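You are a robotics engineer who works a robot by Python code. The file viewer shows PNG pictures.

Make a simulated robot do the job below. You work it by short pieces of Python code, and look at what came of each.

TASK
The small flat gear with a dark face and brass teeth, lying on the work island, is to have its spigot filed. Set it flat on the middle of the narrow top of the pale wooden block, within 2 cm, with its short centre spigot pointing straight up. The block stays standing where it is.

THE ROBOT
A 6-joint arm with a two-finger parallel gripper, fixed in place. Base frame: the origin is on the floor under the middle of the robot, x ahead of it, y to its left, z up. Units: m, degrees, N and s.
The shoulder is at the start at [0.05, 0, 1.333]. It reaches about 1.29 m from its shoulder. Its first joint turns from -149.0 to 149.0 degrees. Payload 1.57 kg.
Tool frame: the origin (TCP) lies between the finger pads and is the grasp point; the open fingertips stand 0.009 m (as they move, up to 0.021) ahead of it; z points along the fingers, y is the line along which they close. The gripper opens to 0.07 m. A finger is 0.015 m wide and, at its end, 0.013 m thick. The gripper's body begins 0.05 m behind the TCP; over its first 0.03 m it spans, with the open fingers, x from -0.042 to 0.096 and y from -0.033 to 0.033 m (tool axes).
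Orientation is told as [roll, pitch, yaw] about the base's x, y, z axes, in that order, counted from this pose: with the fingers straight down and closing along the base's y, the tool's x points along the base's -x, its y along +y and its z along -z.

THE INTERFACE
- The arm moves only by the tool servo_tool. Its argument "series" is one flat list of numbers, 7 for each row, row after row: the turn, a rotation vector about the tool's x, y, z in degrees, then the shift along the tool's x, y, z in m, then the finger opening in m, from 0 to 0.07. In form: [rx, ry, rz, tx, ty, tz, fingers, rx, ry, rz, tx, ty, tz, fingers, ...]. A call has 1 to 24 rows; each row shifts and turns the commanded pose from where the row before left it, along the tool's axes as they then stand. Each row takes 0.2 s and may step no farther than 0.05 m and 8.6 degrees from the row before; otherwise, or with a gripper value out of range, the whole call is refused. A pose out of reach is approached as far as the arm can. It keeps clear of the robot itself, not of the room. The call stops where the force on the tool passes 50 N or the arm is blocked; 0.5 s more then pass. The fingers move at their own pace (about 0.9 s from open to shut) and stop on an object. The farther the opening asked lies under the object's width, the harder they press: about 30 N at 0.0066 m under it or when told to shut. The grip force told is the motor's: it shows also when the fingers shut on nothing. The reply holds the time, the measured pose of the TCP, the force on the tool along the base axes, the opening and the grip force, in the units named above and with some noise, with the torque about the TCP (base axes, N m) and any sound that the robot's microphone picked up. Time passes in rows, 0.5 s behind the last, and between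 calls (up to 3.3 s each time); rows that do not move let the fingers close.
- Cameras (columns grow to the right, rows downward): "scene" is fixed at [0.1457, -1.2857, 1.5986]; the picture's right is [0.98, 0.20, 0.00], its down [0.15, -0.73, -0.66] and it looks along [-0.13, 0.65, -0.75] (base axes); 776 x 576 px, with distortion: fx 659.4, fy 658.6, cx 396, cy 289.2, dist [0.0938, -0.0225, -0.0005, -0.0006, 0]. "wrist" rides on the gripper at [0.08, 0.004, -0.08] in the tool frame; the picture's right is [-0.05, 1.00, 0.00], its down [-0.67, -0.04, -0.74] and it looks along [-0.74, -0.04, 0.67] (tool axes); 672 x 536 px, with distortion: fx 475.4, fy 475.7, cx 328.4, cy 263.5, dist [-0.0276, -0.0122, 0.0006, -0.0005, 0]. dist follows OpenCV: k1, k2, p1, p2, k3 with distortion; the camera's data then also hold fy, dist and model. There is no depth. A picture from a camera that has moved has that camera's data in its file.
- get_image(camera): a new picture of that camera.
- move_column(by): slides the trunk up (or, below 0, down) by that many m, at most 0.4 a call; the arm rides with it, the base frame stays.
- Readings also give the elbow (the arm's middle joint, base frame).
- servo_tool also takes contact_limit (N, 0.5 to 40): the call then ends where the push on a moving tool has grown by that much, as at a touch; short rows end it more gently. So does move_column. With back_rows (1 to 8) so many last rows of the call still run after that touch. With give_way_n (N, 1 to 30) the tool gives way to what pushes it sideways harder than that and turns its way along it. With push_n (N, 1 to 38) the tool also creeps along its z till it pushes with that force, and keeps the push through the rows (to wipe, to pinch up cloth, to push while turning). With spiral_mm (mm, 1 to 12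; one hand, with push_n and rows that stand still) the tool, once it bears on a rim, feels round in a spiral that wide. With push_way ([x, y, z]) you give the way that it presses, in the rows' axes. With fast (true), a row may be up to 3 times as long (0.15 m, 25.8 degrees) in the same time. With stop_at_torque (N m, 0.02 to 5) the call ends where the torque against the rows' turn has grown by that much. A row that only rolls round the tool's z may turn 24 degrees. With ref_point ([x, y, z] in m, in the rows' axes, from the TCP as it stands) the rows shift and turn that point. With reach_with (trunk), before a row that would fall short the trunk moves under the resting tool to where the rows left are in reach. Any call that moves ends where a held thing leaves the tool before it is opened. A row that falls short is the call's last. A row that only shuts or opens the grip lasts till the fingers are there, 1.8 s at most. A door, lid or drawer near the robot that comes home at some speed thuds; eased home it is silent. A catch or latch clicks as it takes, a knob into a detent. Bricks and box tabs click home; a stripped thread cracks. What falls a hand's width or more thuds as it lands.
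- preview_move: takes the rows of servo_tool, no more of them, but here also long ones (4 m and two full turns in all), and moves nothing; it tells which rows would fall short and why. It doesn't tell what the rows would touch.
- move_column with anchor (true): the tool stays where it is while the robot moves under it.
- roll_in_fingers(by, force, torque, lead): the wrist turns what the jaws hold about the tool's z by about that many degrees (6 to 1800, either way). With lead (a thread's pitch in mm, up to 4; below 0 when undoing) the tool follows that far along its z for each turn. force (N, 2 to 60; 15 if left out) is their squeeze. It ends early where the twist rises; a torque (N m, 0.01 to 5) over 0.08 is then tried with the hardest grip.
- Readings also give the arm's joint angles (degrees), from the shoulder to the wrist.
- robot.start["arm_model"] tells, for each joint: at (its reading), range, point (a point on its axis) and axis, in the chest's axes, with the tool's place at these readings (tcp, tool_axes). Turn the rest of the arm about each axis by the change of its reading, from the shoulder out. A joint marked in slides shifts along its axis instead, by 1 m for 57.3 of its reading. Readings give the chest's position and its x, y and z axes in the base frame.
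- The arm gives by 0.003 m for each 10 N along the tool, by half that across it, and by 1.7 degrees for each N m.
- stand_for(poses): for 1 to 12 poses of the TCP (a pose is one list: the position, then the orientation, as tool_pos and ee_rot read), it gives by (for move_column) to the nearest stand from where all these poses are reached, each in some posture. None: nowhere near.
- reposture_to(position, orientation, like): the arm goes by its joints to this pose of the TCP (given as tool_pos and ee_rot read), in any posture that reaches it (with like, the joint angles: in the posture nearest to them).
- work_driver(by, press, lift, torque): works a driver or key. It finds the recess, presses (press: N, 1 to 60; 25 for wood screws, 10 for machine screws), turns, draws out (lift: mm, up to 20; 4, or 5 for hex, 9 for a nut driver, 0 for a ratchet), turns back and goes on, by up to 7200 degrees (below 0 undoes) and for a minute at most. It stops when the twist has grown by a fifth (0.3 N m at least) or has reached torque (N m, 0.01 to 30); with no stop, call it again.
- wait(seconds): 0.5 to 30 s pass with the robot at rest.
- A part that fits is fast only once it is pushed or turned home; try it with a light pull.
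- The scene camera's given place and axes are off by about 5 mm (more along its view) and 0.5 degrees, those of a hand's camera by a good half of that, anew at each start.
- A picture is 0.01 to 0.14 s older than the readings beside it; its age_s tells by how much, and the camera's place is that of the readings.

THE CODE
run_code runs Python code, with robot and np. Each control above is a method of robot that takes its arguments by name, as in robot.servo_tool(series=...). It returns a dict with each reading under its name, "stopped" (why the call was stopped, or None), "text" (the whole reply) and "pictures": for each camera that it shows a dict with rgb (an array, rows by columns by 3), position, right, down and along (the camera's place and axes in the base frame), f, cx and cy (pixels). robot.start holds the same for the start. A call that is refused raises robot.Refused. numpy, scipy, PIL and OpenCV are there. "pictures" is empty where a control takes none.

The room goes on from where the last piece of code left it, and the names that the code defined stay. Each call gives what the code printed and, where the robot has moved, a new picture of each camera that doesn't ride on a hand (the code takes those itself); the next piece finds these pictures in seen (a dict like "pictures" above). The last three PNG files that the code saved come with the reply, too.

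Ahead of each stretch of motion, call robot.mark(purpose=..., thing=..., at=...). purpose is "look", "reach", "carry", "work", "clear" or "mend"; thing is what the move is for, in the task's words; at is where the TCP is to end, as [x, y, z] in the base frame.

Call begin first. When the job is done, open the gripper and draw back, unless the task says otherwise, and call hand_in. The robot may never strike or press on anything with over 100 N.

Request:
begin()

```text
The code runs in /workdir/runs/start0.
t: 0.0
tool_pos: [-0.3835, -0.5959, 1.1459]
ee_rot: [0.0, 0.0, 0.0]
force: [-1.1, -0.8, -0.7]
ft_torque: [0.01, 0.01, -0.01]
finger_gap: 0.0697
gripper_force: 0.0
joint angles: [126.1, 0.0, 6.9, 7.8, 0.0, -90.0, -126.0]
elbow: [-0.3279, -0.5139, 1.3329]
trunk travel left (down, up): [-0.828, 0.142]
chest position: [-0.0001, 0.0002, 1.3338]
chest axes: [[1.0, -0.0002, 0.0002], [0.0002, 1.0, 0.0], [-0.0002, 0.0, 1.0]]
at 0 s; pictures: scene
```

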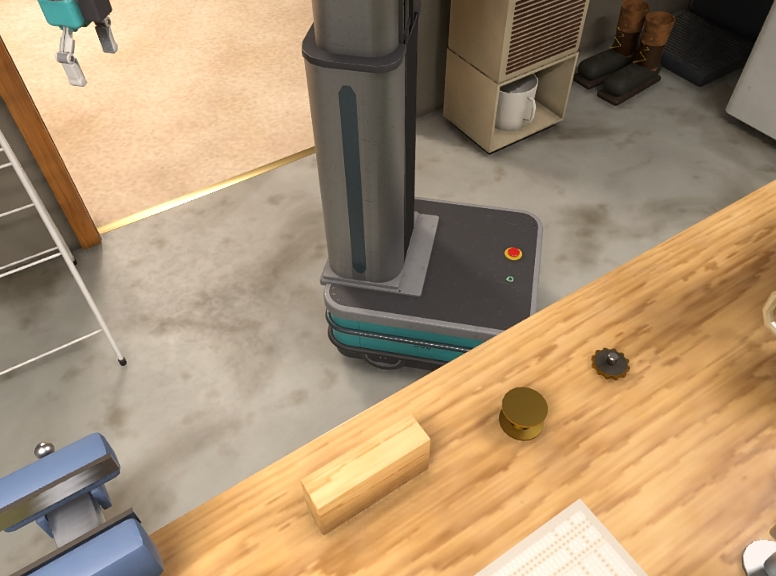

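```python
from PIL import Image
import cv2
s=robot.start
print({k:v for k,v in s.items() if k not in('pictures',)})
p=s['pictures']['scene']
print({k:v for k,v in p.items() if k!='rgb'})
im=Image.fromarray(p['rgb'])
im.crop((570,325,650,400)).resize((960,900),Image.BICUBIC).save('a.png')
im.crop((280,380,570,560)).resize((1160,720),Image.BICUBIC).save('b.png')
w=robot.get_image(camera='wrist')
print({k:v for k,v in w['pictures']['wrist'].items() if k!='rgb'})
Image.fromarray(w['pictures']['wrist']['rgb']).save('c.png')
```

```text
{'stopped': None, 'text': 't: 0.0\ntool_pos: [-0.3835, -0.5959, 1.1459]\nee_rot: [0.0, 0.0, 0.0]\nforce: [-1.1, -0.8, -0.7]\nft_torque: [0.01, 0.01, -0.01]\nfinger_gap: 0.0697\ngripper_force: 0.0\njoint angles: [126.1, 0.0, 6.9, 7.8, 0.0, -90.0, -126.0]\nelbow: [-0.3279, -0.5139, 1.3329]\ntrunk travel left (down, up): [-0.828, 0.142]\nchest position: [-0.0001, 0.0002, 1.3338]\nchest axes: [[1.0, -0.0002, 0.0002], [0.0002, 1.0, 0.0], [-0.0002, 0.0, 1.0]]', 't': 0.0, 'tool_pos': [-0.3835, -0.5959, 1.1459], 'ee_rot': [0.0, 0.0, 0.0], 'force': [-1.1, -0.8, -0.7], 'ft_torque': [0.01, 0.01, -0.01], 'finger_gap': 0.0697, 'gripper_force': 0.0, 'joint angles': [126.1, 0.0, 6.9, 7.8, 0.0, -90.0, -126.0], 'elbow': [-0.3279, -0.5139, 1.3329], 'trunk travel left (down, up)': [-0.828, 0.142], 'chest position': [-0.0001, 0.0002, 1.3338], 'chest axes': [[1.0, -0.0002, 0.0002], [0.0002, 1.0, 0.0], [-0.0002, 0.0, 1.0]], 'arm_model': {'at': [126.05, 0.0, 6.87, 7.82, -0.01, -89.95, -126.03], 'range': [[-147.0, 147.0], [0.0, 0.0], [0.0, 18.0], [0.0, 18.0], [-164.0, 164.0], [-115.0, 115.0], [-172.0, 172.0]], 'point': [[0.0503, 0.0, -0.1099], [0.0503, 0.0, 0.0001], [-0.2322, -0.3879, 0.0002], [-0.3242, -0.5144, 0.0002], [-0.3242, -0.5144, 0.0002], [-0.3831, -0.5953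, 0.0003], [-0.3831, -0.5953, -0.0647]], 'axis': [[-0.0002, 0.0, -1.0], [0.0, 0.0, 0.0], [-0.5885, -0.8085, 0.0002], [-0.5885, -0.8085, 0.0002], [-0.5885, -0.8085, 0.0002], [-0.8085, 0.5885, 0.0003], [-0.0009, -0.0006, -1.0]], 'slides': [False, False, True, True, False, False, False], 'tcp': [-0.3832, -0.5954, -0.1858], 'tool_axes': [[-1.0, 0.0004, 0.0009], [0.0004, 1.0, -0.0006], [-0.0009, -0.0006, -1.0]]}}
{'position': array([ 0.1457, -1.2857,  1.5986]), 'right': array([0.9796, 0.2007, 0.    ]), 'down': array([ 0.1502, -0.733 , -0.6635]), 'along': array([-0.1332,  0.65  , -0.7482]), 'f': 659.4, 'cx': 396.0, 'cy': 289.2, 'fy': 658.6, 'dist': array([ 0.0938, -0.0225, -0.0005, -0.0006,  0.    ]), 'model': 'radial', 'age_s': 0.077}
{'position': array([-0.464 , -0.5906,  1.2273]), 'right': array([ 5.430e-02,  9.986e-01, -1.000e-04]), 'down': array([ 0.6647, -0.0361,  0.7463]), 'along': array([ 0.7452, -0.0406, -0.6657]), 'f': 475.4, 'cx': 328.4, 'cy': 263.5, 'fy': 475.7, 'dist': array([-0.0276, -0.0122,  0.0006, -0.0005,  0.    ]), 'model': 'radial', 'age_s': 0.029}
at 0 s; pictures: a.png, b.png, c.png
```

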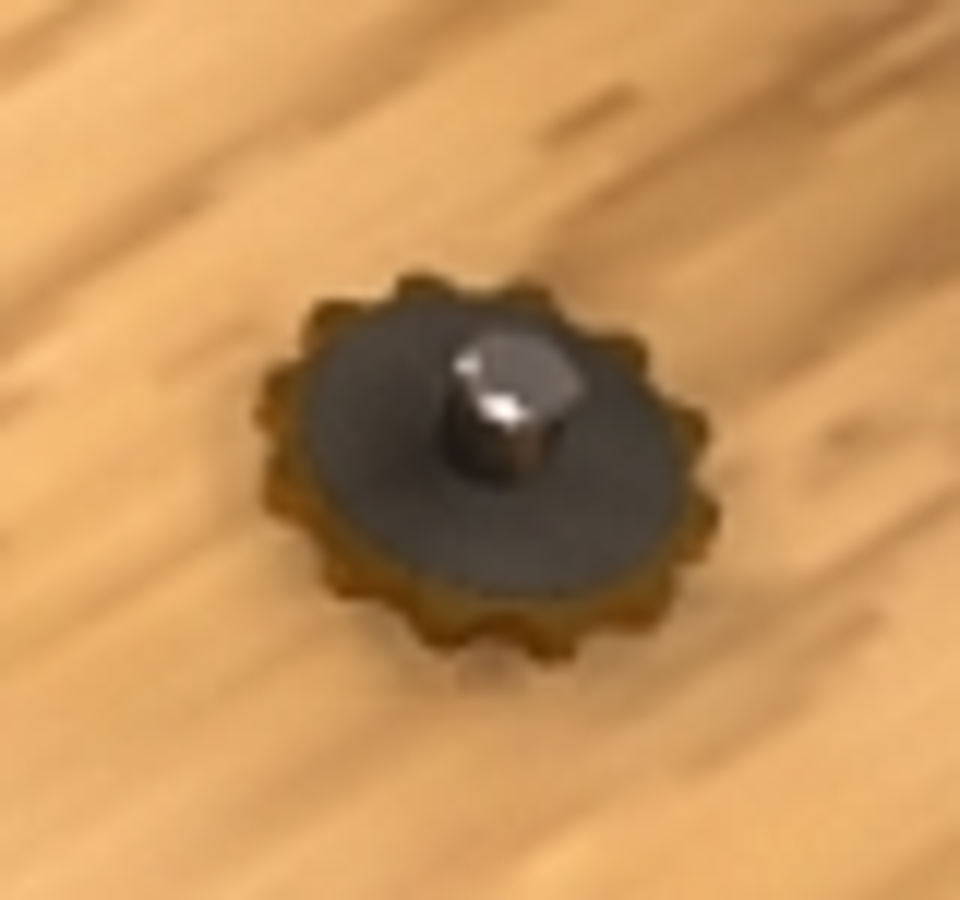

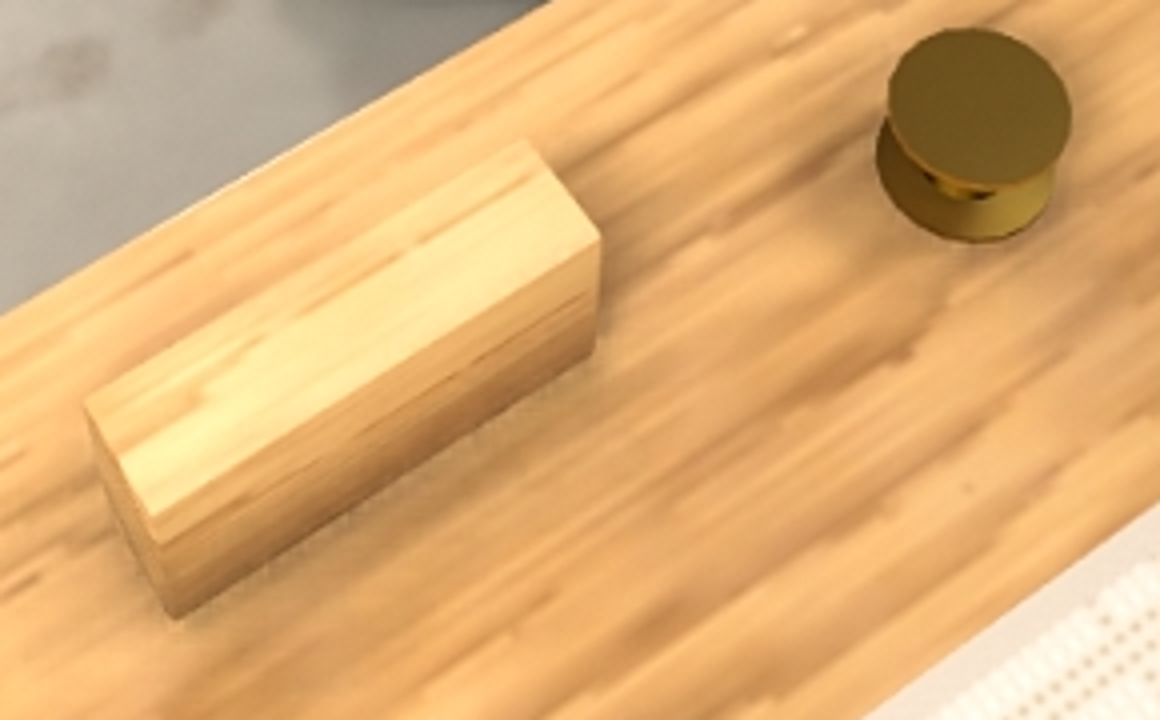

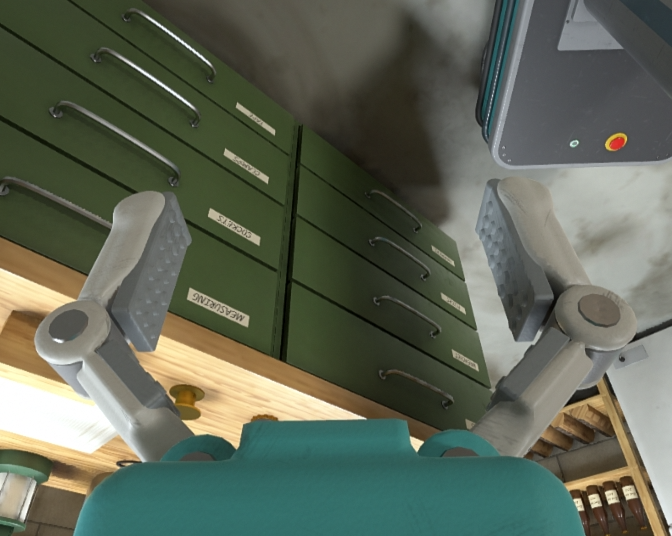

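```python
from scipy.spatial.transform import Rotation as Rot
def ray(p,uv):
    K=np.array([[p['f'],0,p['cx']],[0,p['fy'],p['cy']],[0,0,1]])
    n=cv2.undistortPoints(np.array([[uv]],float),K,np.array(p['dist'],float))[0,0]
    d=n[0]*np.array(p['right'])+n[1]*np.array(p['down'])+np.array(p['along'])
    return np.array(p['position']),d/np.linalg.norm(d)
def onz(p,uv,z):
    o,d=ray(p,uv); return o+d*(z-o[2])/d[2]
def tri(*obs):
    A=np.zeros((3,3));b=np.zeros(3);rs=[]
    for p,uv in obs:
        o,d=ray(p,uv);M=np.eye(3)-np.outer(d,d);A+=M;b+=M@o;rs.append((o,M))
    x=np.linalg.solve(A,b)
    return x,[round(float(np.linalg.norm(M@(x-o))),4) for o,M in rs]
def proj(p,X):
    X=np.atleast_2d(X)-np.array(p['position'])
    c=np.stack([X@np.array(p[k]) for k in('right','down','along')],1)
    K=np.array([[p['f'],0,p['cx']],[0,p['fy'],p['cy']],[0,0,1]])
    return cv2.projectPoints(c,np.zeros(3),np.zeros(3),K,np.array(p['dist'],float))[0][:,0]
def crop(p,box,k,name):
    Image.fromarray(p['rgb']).crop(box).resize(((box[2]-box[0])*k,(box[3]-box[1])*k),Image.BICUBIC).save(name)
S0=p;W0=w['pictures']['wrist']
crop(W0,(0,280,320,480),4,'a.png')
crop(W0,(160,370,300,440),8,'b.png')
print(tri((S0,(524.5,406.5)),(W0,(183,411))))
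print(tri((S0,(521.5,420)),(W0,(186.5,393))))
```

```text
(array([ 0.21015742, -0.84730609,  0.91662403]), [0.002, 0.002])
(array([ 0.21071893, -0.84786206,  0.88672759]), [0.0021, 0.0021])
at 0 s; pictures: a.png, b.png
```

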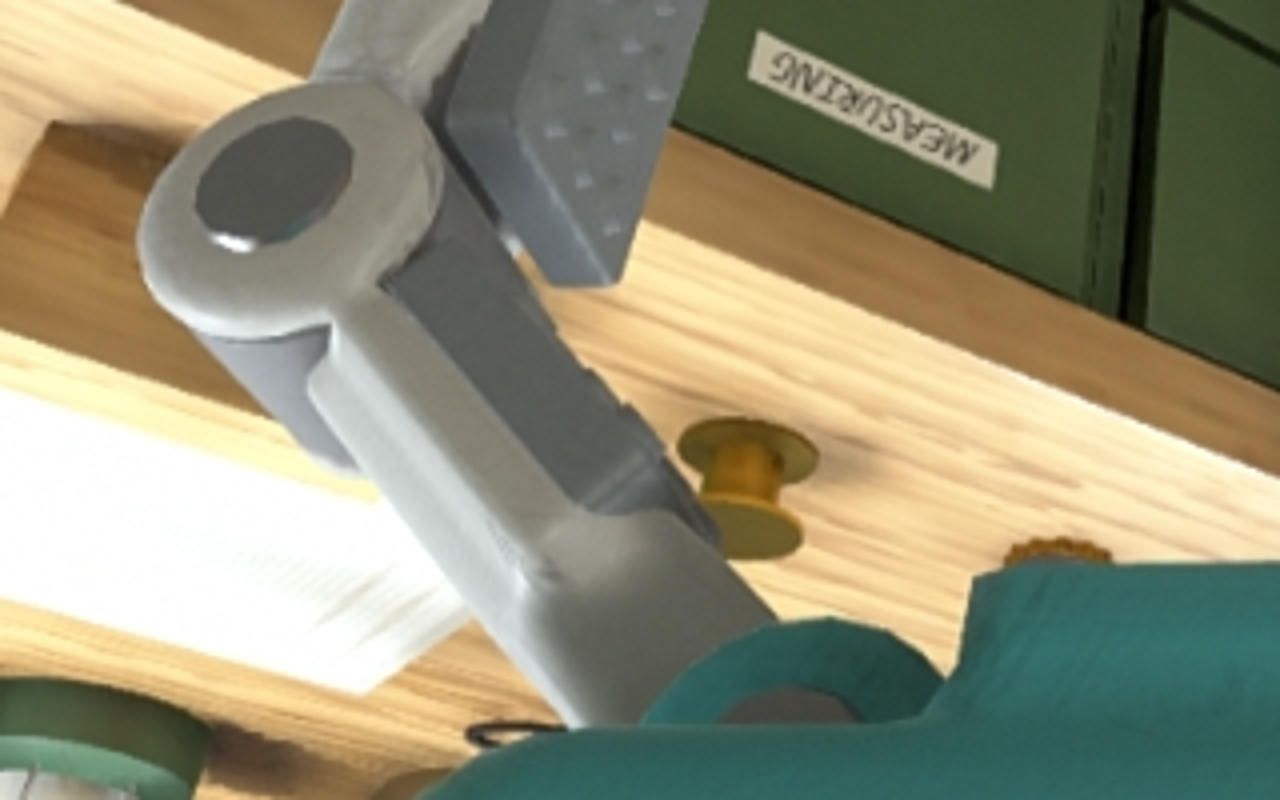

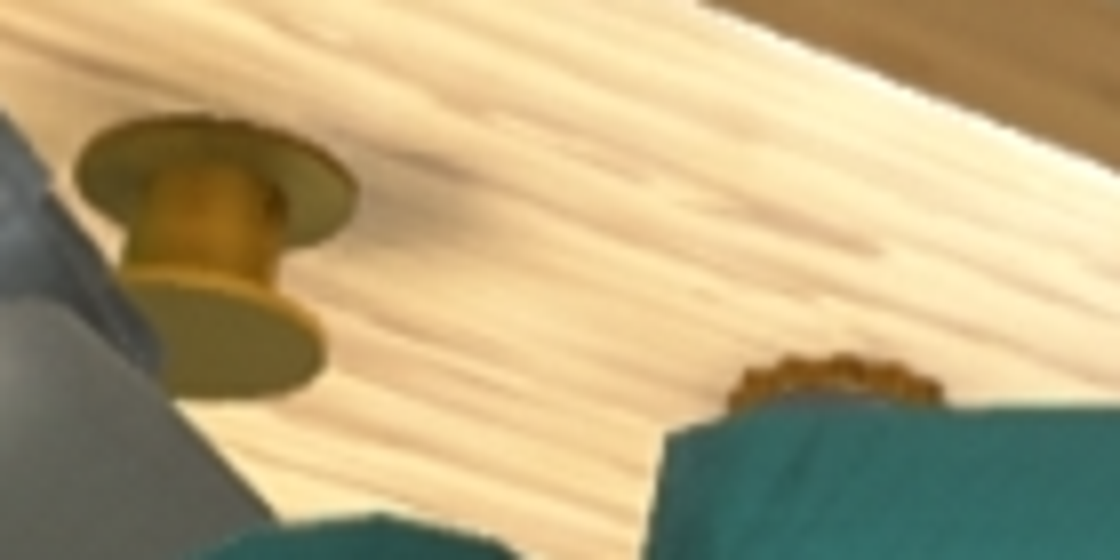

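```python
zt=0.885
g=onz(S0,(570+495/12,325+445/12),zt+0.007);print('gear',g)
for uv in[(255,410),(720,515),(550,660),(420,275)]:
    print(onz(S0,(570+uv[0]/12,325+uv[1]/12),zt+0.005))
def b(u,v):return(280+u/4,380+v/4)
for z in(0.92,0.93,0.94,0.95):
    print(z,[onz(S0,b(*uv),z).round(4) for uv in[(85,402),(527,140),(601,237),(162,545)]])
print([onz(S0,b(*uv),zt).round(4) for uv in[(594,352),(177,620)]])
print([onz(S0,uv,zt).round(4) for uv in[(155,533),(776,180)]])
print('spig',[onz(S0,(570+517/12,325+372/12),z).round(4) for z in (0.895,0.9,0.905,0.91)])
print('vise',[onz(S0,uv,z).round(4) for z in (1.0,1.05) for uv in [(100,435),(160,560),(44,450)]])
```

```text
gear [ 0.31776099 -0.73954201  0.892     ]
[ 0.29321402 -0.73857987  0.89      ]
[ 0.3412984  -0.74241107  0.89      ]
[ 0.3234402  -0.76510061  0.89      ]
[ 0.3106114  -0.71638131  0.89      ]
0.92 [array([-0.02  , -0.9891,  0.92  ]), array([ 0.0827, -0.8859,  0.92  ]), array([ 0.1091, -0.9126,  0.92  ]), array([ 0.0114, -1.0228,  0.92  ])]
0.93 [array([-0.0176, -0.9935,  0.93  ]), array([ 0.0836, -0.8918,  0.93  ]), array([ 0.1096, -0.9181,  0.93  ]), array([ 0.0134, -1.0267,  0.93  ])]
0.94 [array([-0.0151, -0.9979,  0.94  ]), array([ 0.0845, -0.8977,  0.94  ]), array([ 0.1102, -0.9236,  0.94  ]), array([ 0.0154, -1.0306,  0.94  ])]
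0.95 [array([-0.0127, -1.0022,  0.95  ]), array([ 0.0854, -0.9036,  0.95  ]), array([ 0.1107, -0.9291,  0.95  ]), array([ 0.0174, -1.0345,  0.95  ])]
[array([ 0.1113, -0.93  ,  0.885 ]), array([ 0.0142, -1.0281,  0.885 ])]
[array([-0.1638, -1.0598,  0.885 ]), array([ 0.5813, -0.3061,  0.885 ])]
spig [array([ 0.3194, -0.7315,  0.895 ]), array([ 0.3182, -0.7355,  0.9   ]), array([ 0.317 , -0.7394,  0.905 ]), array([ 0.3157, -0.7434,  0.91  ])]
vise [array([-0.2106, -1.0153,  1.    ]), array([-0.0991, -1.1171,  1.    ]), array([-0.2546, -1.04  ,  1.    ]), array([-0.1808, -1.0379,  1.05  ]), array([-0.0786, -1.1312,  1.05  ]), array([-0.2212, -1.0605,  1.05  ])]
at 0 s; pictures: none, as the robot has not moved
```

```python
R0=np.diag([-1.,1,-1])
def Rof(rpy): return Rot.from_euler('xyz',rpy,degrees=True).as_matrix()@R0
def rows_from(poses,p0,Ra):
    out=[];p=np.array(p0,float);R=Ra
    for q,Rq,gp in poses:
        rv=Rot.from_matrix(R.T@Rq).as_rotvec(degrees=True)
        t=R.T@(np.array(q)-p)
        out+=list(rv)+list(t)+[gp];p=np.array(q);R=Rq
    return [float(x) for x in out]
def ease(n):
    t=np.linspace(0,1,n+1);v=np.minimum(1,np.minimum((t[:-1]+t[1:])/2,1-(t[:-1]+t[1:])/2)/0.2)
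    return np.cumsum(v)/v.sum()
p0=np.array(s['tool_pos']);
p1=np.array([0.318-0.014,-0.7395+0.014,0.985])
poses=[]
for u in ease(24):
    q=p0+(p1-p0)*u; q[2]=p0[2]+(p1[2]-p0[2])*u**1.6
    poses.append((q,Rof([0,0,-45*u]),0.07))
ser=rows_from(poses,p0,Rof([0,0,0]))
print(np.abs(np.array(ser).reshape(-1,7)).max(0))
print(robot.preview_move(series=ser)['text'])
print(robot.stand_for(poses=[[*p1,0,0,-45]])['text'])
print(robot.stand_for(poses=[[*p1,0,0,-45],[0.318,-0.7395,0.91,0,0,-45],[0.05,-0.966,0.975,0,0,-45]])['text'])
# finger geometry
def ony(p,uv,y):
    o,d=ray(p,uv); return o+d*(y-o[1])/d[1]
tp=np.array(w['tool_pos']);print(tp)
for uv in[(175,195),(191,240),(138,350),(155,350),(129,310)]: print(R0@(ony(W0,uv,tp[1]-0.035)-tp))
for uv in[(488,182),(475,230),(515,341)]: print(R0@(ony(W0,uv,tp[1]+0.035)-tp))
```

```text
[0.         0.         2.34273319 0.03642208 0.01614802 0.01205699
 0.07      ]
would fall short: row 4, 5, 6, 7, 8, 9, 10, 11, 12, 13, 14, 15, 16, 17, 18, 19, 20, 21, 22, 23 (row 4: the arm can't take that pose from this posture; short by 0.018 m and 1.0 degrees; no clear posture reaches the last pose from here; with reach_with the robot looks for a place from which the rows are in reach)
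by: None
by: None
Traceback (most recent call last):
  File "code4", line 28, in <module>
    tp=np.array(w['tool_pos']);print(tp)
                ~^^^^^^^^^^^^
KeyError: 'tool_pos'
at 0 s; pictures: scene
```

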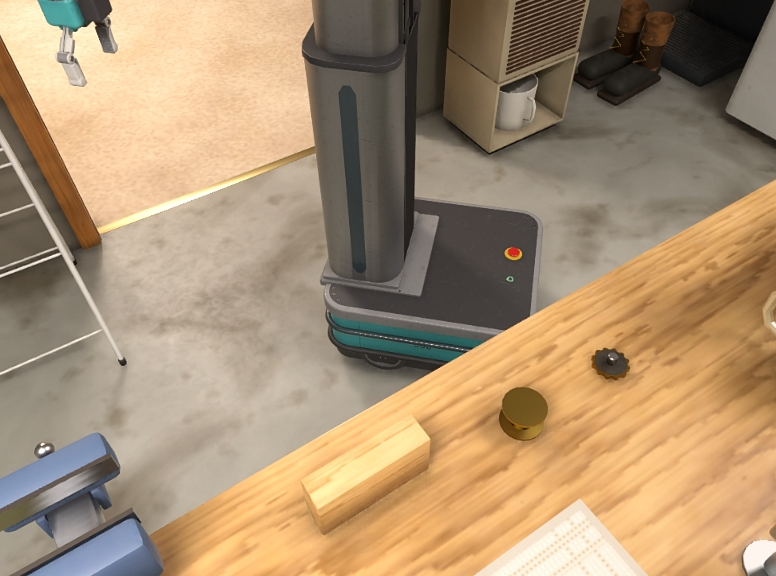

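```python
def pv(d,yaw=0):
    ser=rows_from([(p0+np.array(d),Rof([0,0,yaw]),0.07)],p0,Rof([0,0,0]))
    print(d,yaw,robot.preview_move(series=ser)['text'])
pv([0,0,0]);pv([0.05,0,0]);pv([0.2,0,0]);pv([0.69,-0.13,0]);pv([0.69,-0.13,0],-45);pv([0,0,-0.01]);pv([0,0,-0.03]);pv([0,0,-0.06]);pv([0,0,-0.16]);pv([0,0,0.03]);pv([0,-0.1,0]);pv([0,0.1,0]);pv([0,0,0],-45);pv([0,0,0],20)
print(robot.stand_for(poses=[[*p0,0,0,0]]))
print(robot.stand_for(poses=[[*p1,0,0,0]]))
tp=p0
for uv in[(175,195),(191,240),(138,350),(155,350),(129,310)]: print(R0@(ony(W0,uv,tp[1]-0.035)-tp))
for uv in[(488,182),(475,230),(515,341)]: print(R0@(ony(W0,uv,tp[1]+0.035)-tp))
```

```text
[0, 0, 0] 0 every row is in reach
[0.05, 0, 0] 0 every row is in reach
[0.2, 0, 0] 0 every row is in reach
[0.69, -0.13, 0] 0 every row is in reach
[0.69, -0.13, 0] -45 every row is in reach
[0, 0, -0.01] 0 would fall short: row 1 (row 1: the arm can't take that pose from this posture; short by 0.01 m and 0.0 degrees; no clear posture reaches the last pose from here; with reach_with the robot looks for a place from which the rows are in reach)
[0, 0, -0.03] 0 would fall short: row 1 (row 1: the arm can't take that pose from this posture; short by 0.03 m and 0.0 degrees; no clear posture reaches the last pose from here; with reach_with the robot looks for a place from which the rows are in reach)
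[0, 0, -0.06] 0 would fall short: row 1 (row 1: the arm can't take that pose from this posture; short by 0.06 m and 0.0 degrees; no clear posture reaches the last pose from here; with reach_with the robot looks for a place from which the rows are in reach)
[0, 0, -0.16] 0 would fall short: row 1 (row 1: the arm can't take that pose from this posture; short by 0.16 m and 0.0 degrees; no clear posture reaches the last pose from here; with reach_with the robot looks for a place from which the rows are in reach)
[0, 0, 0.03] 0 would fall short: row 1 (row 1: the arm can't take that pose from this posture; short by 0.03 m and 0.0 degrees; no clear posture reaches the last pose from here; with reach_with the robot looks for a place from which the rows are in reach)
[0, -0.1, 0] 0 every row is in reach
[0, 0.1, 0] 0 would fall short: row 1 (row 1: the arm would meet the robot's body; short by 0.099 m and 0.0 degrees; no clear posture reaches the last pose from here; with reach_with the robot looks for a place from which the rows are in reach)
[0, 0, 0] -45 every row is in reach
[0, 0, 0] 20 every row is in reach
{'stopped': None, 'text': 'by: 0.0', 'by': 0.0, 'pictures': {}}
{'stopped': None, 'text': 'by: None', 'by': None, 'pictures': {}}
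[ 0.00954447 -0.035       0.00551609]
[-0.00507125 -0.035       0.00492464]
[ 0.00470245 -0.035      -0.03390561]
[-0.00212589 -0.035      -0.02973106]
[ 0.01225011 -0.035      -0.03005989]
[ 0.01678444  0.035      -0.00342712]
[ 0.00212971  0.035      -0.00264511]
[ 0.0057334   0.035      -0.03498045]
at 0 s; pictures: scene
```

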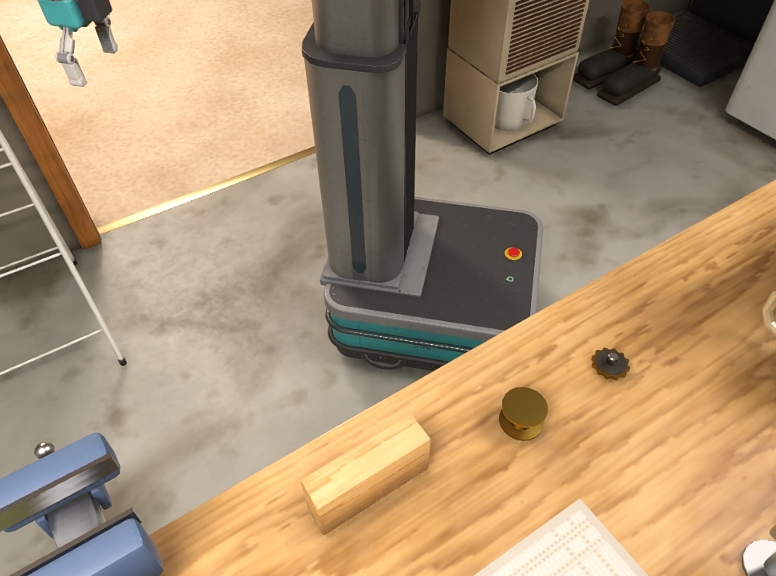

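```python
for dz in(-0.15,-0.2,-0.25): print(robot.stand_for(poses=[[0.318,-0.7395,p0[2]+dz,0,0,-45],[0.05,-0.966,p0[2]+dz,0,0,-45]])['text'])
def camat(pos,yaw):
    Rz=Rot.from_euler('z',yaw,degrees=True).as_matrix()
    c=dict(W0);c['position']=np.array(pos)+Rz@(W0['position']-p0)
    for k in('right','down','along'):c[k]=Rz@W0[k]
    return c
corn=np.array([onz(S0,b(*uv),0.948) for uv in[(85,402),(527,140),(601,237),(162,545)]]);print(corn,corn.mean(0))
G=np.array([0.3175,-0.7395,0.892])
pg=np.array([G[0],G[1],p0[2]])
for u in(0.3,0.4,0.5,0.6,0.7,0.8):
    q=p0+(pg-p0)*u
    c=camat(q,-45*u)
    print(u,q.round(3),proj(c,G).round(),proj(c,corn).round().tolist())
for z in(1.03,1.0,0.98,0.96):print(z,proj(camat([G[0],G[1],z],-45),G))
```

```text
by: None
by: -0.2
by: None
[[-0.01319081 -1.00136327  0.948     ]
 [ 0.08525255 -0.90242257  0.948     ]
 [ 0.11061548 -0.92796004  0.948     ]
 [ 0.01695959 -1.03368689  0.948     ]] [ 0.0499092  -0.96635819  0.948     ]
0.3 [-0.173 -0.639  1.146] [[360. 362.]] [[5.0, 281.0], [154.0, 322.0], [146.0, 339.0], [2.0, 305.0]]
0.4 [-0.103 -0.653  1.146] [[384. 331.]] [[-12.0, 246.0], [152.0, 287.0], [146.0, 308.0], [-10.0, 276.0]]
0.5 [-0.033 -0.668  1.146] [[404. 294.]] [[-43.0, 204.0], [138.0, 244.0], [136.0, 271.0], [-34.0, 241.0]]
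0.6 [ 0.037 -0.682  1.146] [[416. 248.]] [[-89.0, 157.0], [109.0, 193.0], [112.0, 226.0], [-71.0, 202.0]]
0.7 [ 0.107 -0.696  1.146] [[420. 192.]] [[-150.0, 106.0], [60.0, 133.0], [71.0, 175.0], [-123.0, 159.0]]
0.8 [ 0.177 -0.711  1.146] [[410. 123.]] [[-221.0, 56.0], [-11.0, 64.0], [10.0, 116.0], [-185.0, 115.0]]
1.03 [[326.27878273  12.20194189]]
1.0 [[326.06098466  41.36975157]]
0.98 [[325.88639533  64.70294538]]
0.96 [[325.68117538  92.06441131]]
at 0 s; pictures: scene
```

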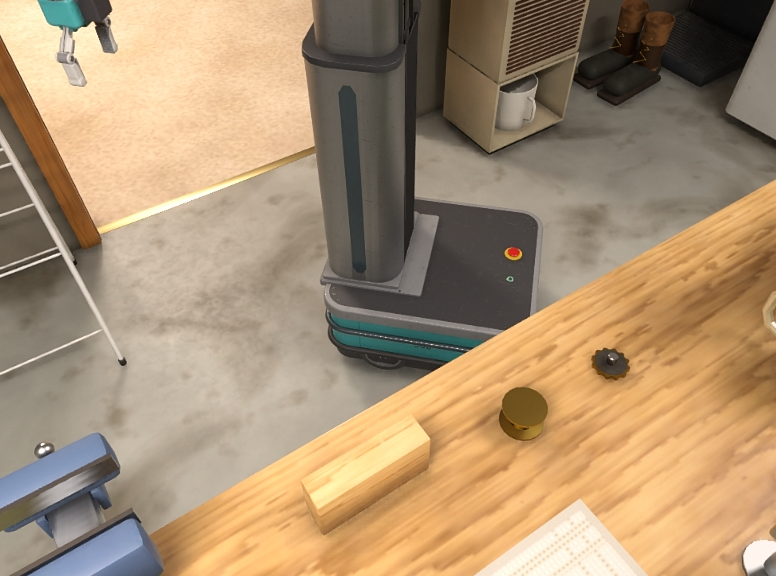

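```python
poses=[(p0+(pg-p0)*u,Rof([0,0,-45*u]),0.04) for u in ease(22)]
ser=rows_from(poses,p0,Rof([0,0,0]))
t=robot.preview_move(series=ser)['text'];print(t)
assert t.startswith('every')
robot.mark(purpose='reach',thing='small flat gear',at=[0.3175,-0.7395,0.915])
r=robot.servo_tool(series=ser);print(r['text'])
W1=robot.get_image(camera='wrist')['pictures']['wrist'];Image.fromarray(W1['rgb']).save('a.png')
assert r['stopped'] is None
r=robot.move_column(by=-0.165);print(r['text'])
W2=robot.get_image(camera='wrist')['pictures']['wrist'];Image.fromarray(W2['rgb']).save('b.png')
```

```text
every row is in reach
t: 4.8
tool_pos: [0.3186, -0.7396, 1.1462]
ee_rot: [0.1, 0.1, -45.0]
force: [-0.1, 0.2, -0.7]
ft_torque: [0.02, 0.0, 0.0]
finger_gap: 0.0394
gripper_force: 0.0
joint angles: [70.1, 0.0, 8.4, 9.2, 0.2, -90.2, -25.2]
elbow: [0.2801, -0.6478, 1.3328]
joints allow a turn about the tool's z of: [190.0, -140.0]
trunk travel left (down, up): [-0.828, 0.142]
chest position: [0.0001, 0.0, 1.3338]
chest axes: [[1.0, -0.0001, 0.0001], [0.0001, 1.0, 0.0002], [-0.0001, -0.0002, 1.0]]
t: 7.0
tool_pos: [0.318, -0.7408, 0.9811]
ee_rot: [0.1, 0.1, -44.9]
force: [-0.3, -0.7, -0.6]
ft_torque: [-0.01, 0.0, -0.01]
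finger_gap: 0.0394
gripper_force: 0.1
joint angles: [70.1, 0.0, 8.4, 9.2, 0.2, -90.2, -25.2]
elbow: [0.2833, -0.6456, 1.1639]
trunk travel left (down, up): [-0.663, 0.307]
chest position: [-0.0009, 0.0008, 1.1663]
chest axes: [[1.0, -0.0001, 0.0], [0.0001, 1.0, 0.0001], [0.0, -0.0001, 1.0]]
at 7 s; pictures: scene, a.png, b.png
```

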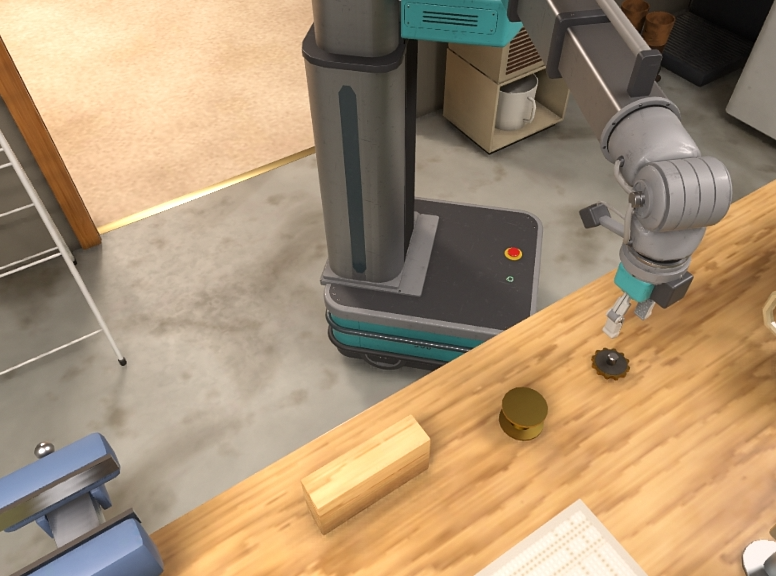

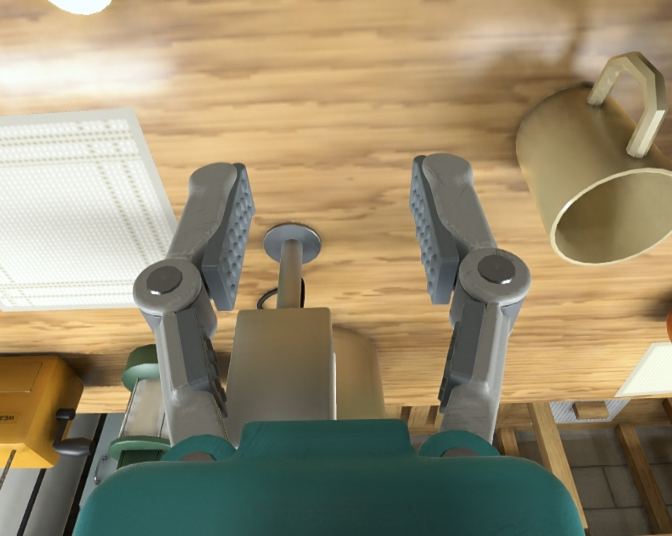

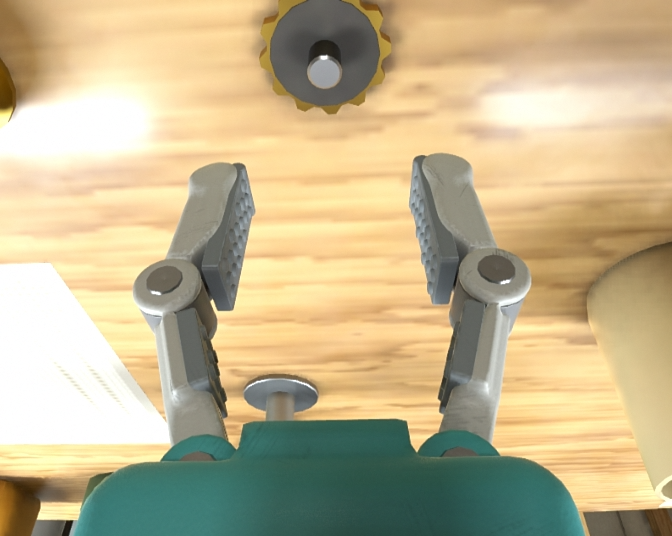

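```python
S1=seen['scene']
crop(W2,(245,0,405,130),7,'a.png')
crop(W2,(170,140,500,320),4,'b.png')
crop(S1,(570,280,680,390),9,'c.png')
print(W2['position'],W2['right'],W2['down'],W2['along'])
print('spigot top',tri((S0,(570+517/12-.5,325+372/12-.5)),(W2,(324,71.5))))
print('face',tri((S0,(570+495/12-.5,325+445/12-.5)),(W2,(325,52))))
print('cloth corner',tri((W1,(132,108)),(W2,(50,263))),tri((W1,(132,108)),(W2,(50,263)),(S0,(580,499))))
print('lamp foot',tri((W1,(292,244)),(W2,(281,394))))
```

```text
[ 0.2643 -0.6787  1.0604] [0.7429 0.6694 0.0043] [ 0.4447 -0.4982  0.7443] [ 0.5004 -0.5511 -0.6679]
spigot top (array([ 0.31625351, -0.73668318,  0.9020783 ]), [0.0008, 0.0008])
face (array([ 0.31672227, -0.73608842,  0.88795718]), [0.0014, 0.0014])
cloth corner (array([ 0.2800123, -0.9295382,  0.8824892]), [0.0003, 0.0003]) (array([ 0.28100254, -0.92990526,  0.88236574]), [0.0013, 0.0007, 0.002])
lamp foot (array([ 0.47030782, -0.96265524,  0.88603155]), [0.0002, 0.0002])
at 7 s; pictures: a.png, b.png, c.png
```

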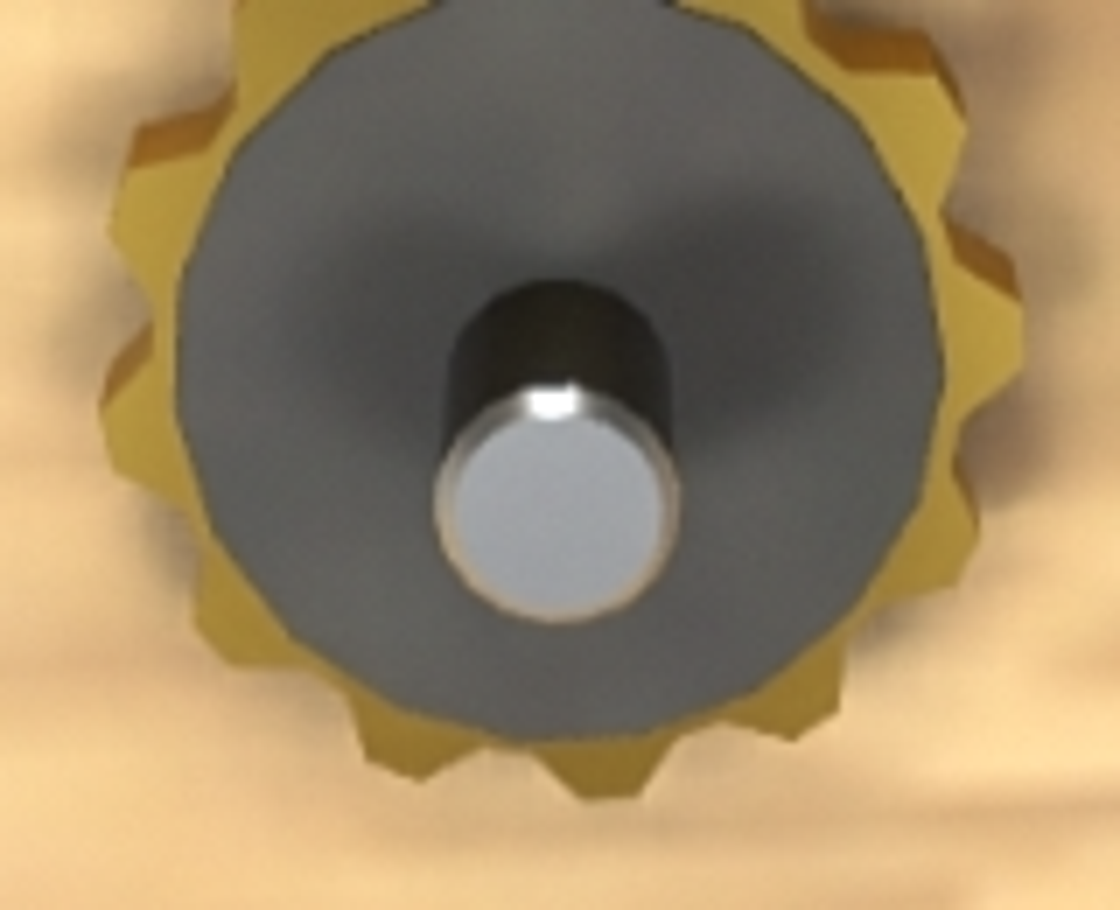

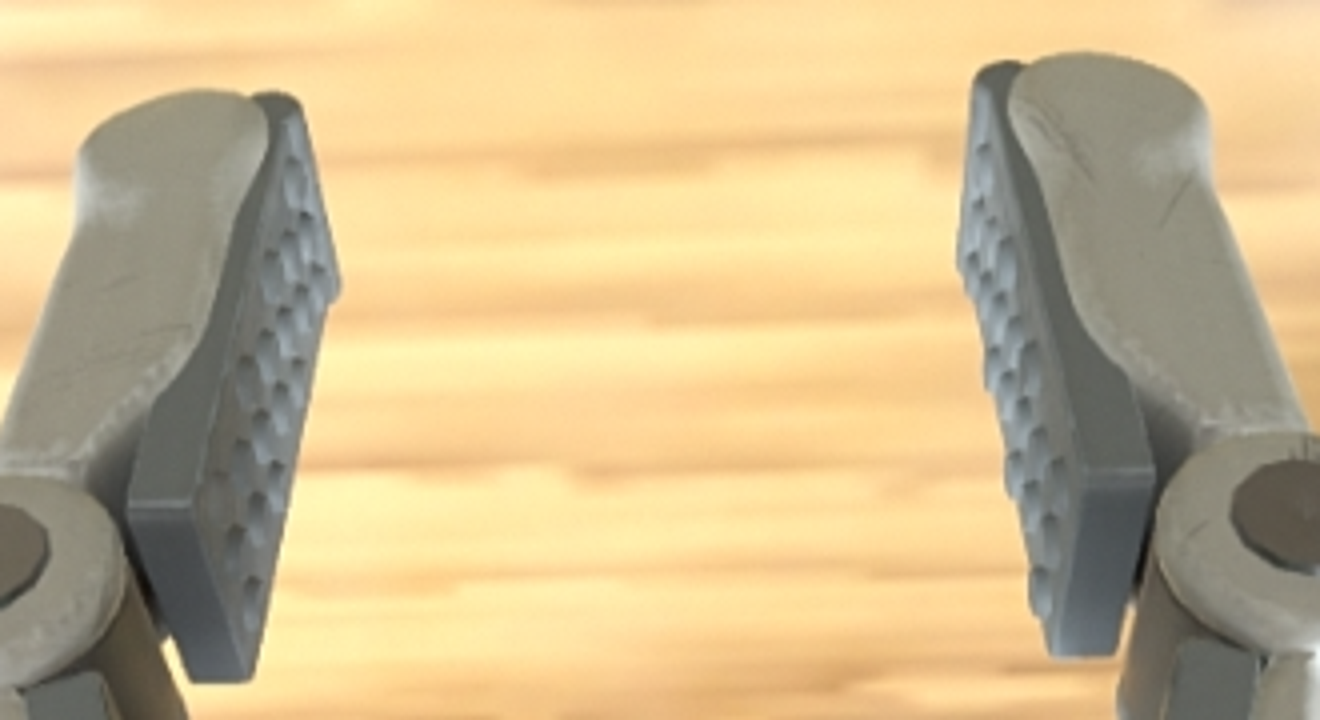

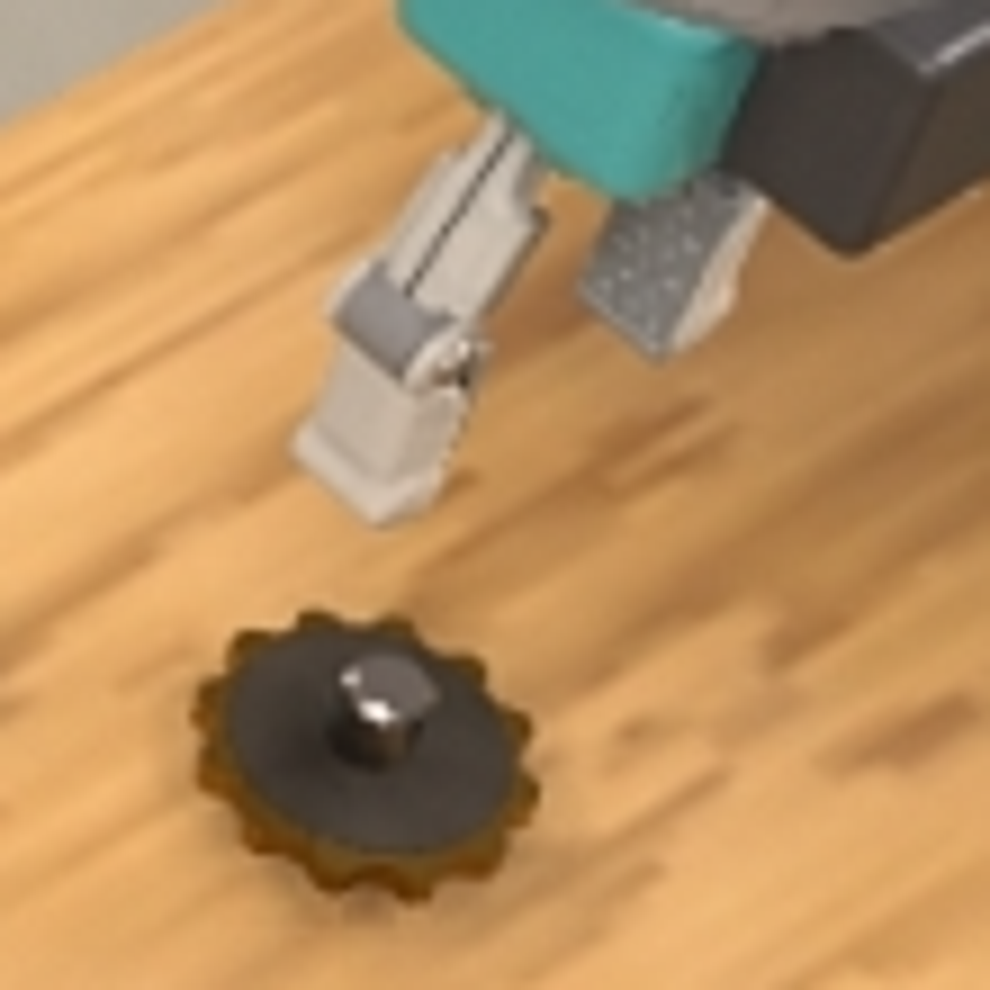

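```python
tp=np.array(r['tool_pos']);Rt=Rof(r['ee_rot'])
def pair(W,a,bb,gap,tp,Rt):
    o,d1=ray(W,a);_,d2=ray(W,bb)
    k=np.linalg.lstsq(np.stack([-d1,d2],1),Rt[:,1]*gap,rcond=None)[0]
    return (Rt.T@(o+(k[0]*d1+k[1]*d2)/2-tp)).round(4)
print('cam in tool',Rt.T@(W2['position']-tp))
for gap in(0.0394,0.0405):
  for a,bb in[((244.5,165.5),(413.2,158.2)),((254.7,212),(408.7,205.7)),((217.5,266.5),(440.7,259)),((232.5,310),(432,303.7))]:
    print(gap,pair(W2,a,bb,gap,tp,Rt))
def c2(u,v):return(245+u/7-.5,v/7-.5)
def circ(P):
    P=np.array(P)[:,:2];k=np.linalg.lstsq(np.c_[2*P,np.ones(len(P))],(P**2).sum(1),rcond=None)[0]
    return k[:2].round(4),round(2*np.sqrt(k[2]+k[0]**2+k[1]**2),4)
face=[(440,2),(330,52),(235,155),(180,290),(180,420),(215,540),(295,640),(400,708),(520,742),(640,735),(760,692),(855,610),(920,495),(945,370),(925,240),(860,118),(750,28)]
top=[(435,505),(680,500),(557,625),(470,590),(645,590),(470,420),(645,418)]
for z in(0.886,0.888,0.89,0.892):print('face',z,circ([onz(W2,c2(*q),z) for q in face]))
for z in(0.9,0.902,0.904,0.906):print('top',z,circ([onz(W2,c2(*q),z) for q in top]))
sf=[(305,420),(350,335),(440,293),(560,312),(650,385),(688,480),(650,560),(540,600),(430,572),(340,500)]
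for z in(0.886,0.888,0.89,0.892):print('scene face',z,circ([onz(S0,(570+u/12-.5,325+v/12-.5),z) for u,v in sf]))
for x in(.0075,-.0075):print((proj(S1,tp+Rt@np.array([x,0.0197,0.019]))-[569.5,279.5])*9)
```

```text
cam in tool [ 0.08201075  0.00622075 -0.07914625]
0.0394 [0.0154 0.0029 0.0122]
0.0394 [0.0009 0.0028 0.0121]
0.0394 [ 0.0198  0.003  -0.0233]
0.0394 [ 0.0065  0.0029 -0.0231]
0.0405 [0.0136 0.0028 0.0148]
0.0405 [-0.0014  0.0027  0.0147]
0.0405 [ 0.018   0.0029 -0.0217]
0.0405 [ 0.0044  0.0028 -0.0215]
face 0.886 (array([ 0.3167, -0.7378]), np.float64(0.0409))
face 0.888 (array([ 0.3161, -0.7372]), np.float64(0.0404))
face 0.89 (array([ 0.3155, -0.7365]), np.float64(0.04))
face 0.892 (array([ 0.3149, -0.7358]), np.float64(0.0395))
top 0.9 (array([ 0.3163, -0.7375]), np.float64(0.0124))
top 0.902 (array([ 0.3156, -0.7368]), np.float64(0.0123))
top 0.904 (array([ 0.315 , -0.7361]), np.float64(0.0121))
top 0.906 (array([ 0.3143, -0.7353]), np.float64(0.012))
scene face 0.886 (array([ 0.3189, -0.7339]), np.float64(0.04))
scene face 0.888 (array([ 0.3184, -0.7355]), np.float64(0.0399))
scene face 0.89 (array([ 0.3179, -0.737 ]), np.float64(0.0398))
scene face 0.892 (array([ 0.3174, -0.7386]), np.float64(0.0397))
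[[566.50308028 349.70390007]]
[[651.61429438 421.98749383]]
at 7 s; pictures: none, as the robot has not moved
```

```python
def avg(cam,n=8):
    L=[robot.get_image(camera=cam)['pictures'][cam] for i in range(n)]
    c=dict(L[0])
    for k in('position','right','down','along'):c[k]=np.mean([l[k] for l in L],0)
    c['rgb']=np.mean([l['rgb'] for l in L],0).round().astype(np.uint8)
    print(cam,c['position'],np.std([l['position'] for l in L],0),c['right'],c['down'],c['along'])
    return c
W2a=avg('wrist');S1a=avg('scene',5)
print(W1['position'],W1['right'],W1['down'],W1['along'])
crop(S0,(30,0,130,100),9,'a.png')
crop(S1a,(585,340,635,385),20,'b.png')
for y in(.035,-.035,.048,-.048):
  for x in(.0075,-.0075):print(y,x,(proj(S0,p0+R0@np.array([x,y,0.009]))-[29.5,-.5])*9)
```

```text
wrist [ 0.2643 -0.6787  1.0604] [0.00000000e+00 0.00000000e+00 2.22044605e-16] [0.7429 0.6694 0.0043] [ 0.4447 -0.4982  0.7443] [ 0.5004 -0.5511 -0.6679]
scene [ 0.1457 -1.2857  1.5986] [0. 0. 0.] [0.9796 0.2007 0.    ] [ 0.1502 -0.733  -0.6635] [-0.1332  0.65   -0.7482]
[ 0.2638 -0.6797  1.2265] [0.7433 0.669  0.0036] [ 0.4454 -0.499   0.7434] [ 0.4991 -0.5509 -0.6688]
0.035 0.0075 [[687.19069    511.66335103]]
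0.035 -0.0075 [[785.32089634 524.84864683]]
-0.035 0.0075 [[442.69386972 768.06938725]]
-0.035 -0.0075 [[546.14178535 782.42934551]]
0.048 0.0075 [[729.69166608 466.82820549]]
0.048 -0.0075 [[826.9008698 479.8083249]]
-0.048 0.0075 [[394.13094915 818.69502016]]
-0.048 -0.0075 [[498.63863523 833.28690709]]
at 7 s; pictures: a.png, b.png
```

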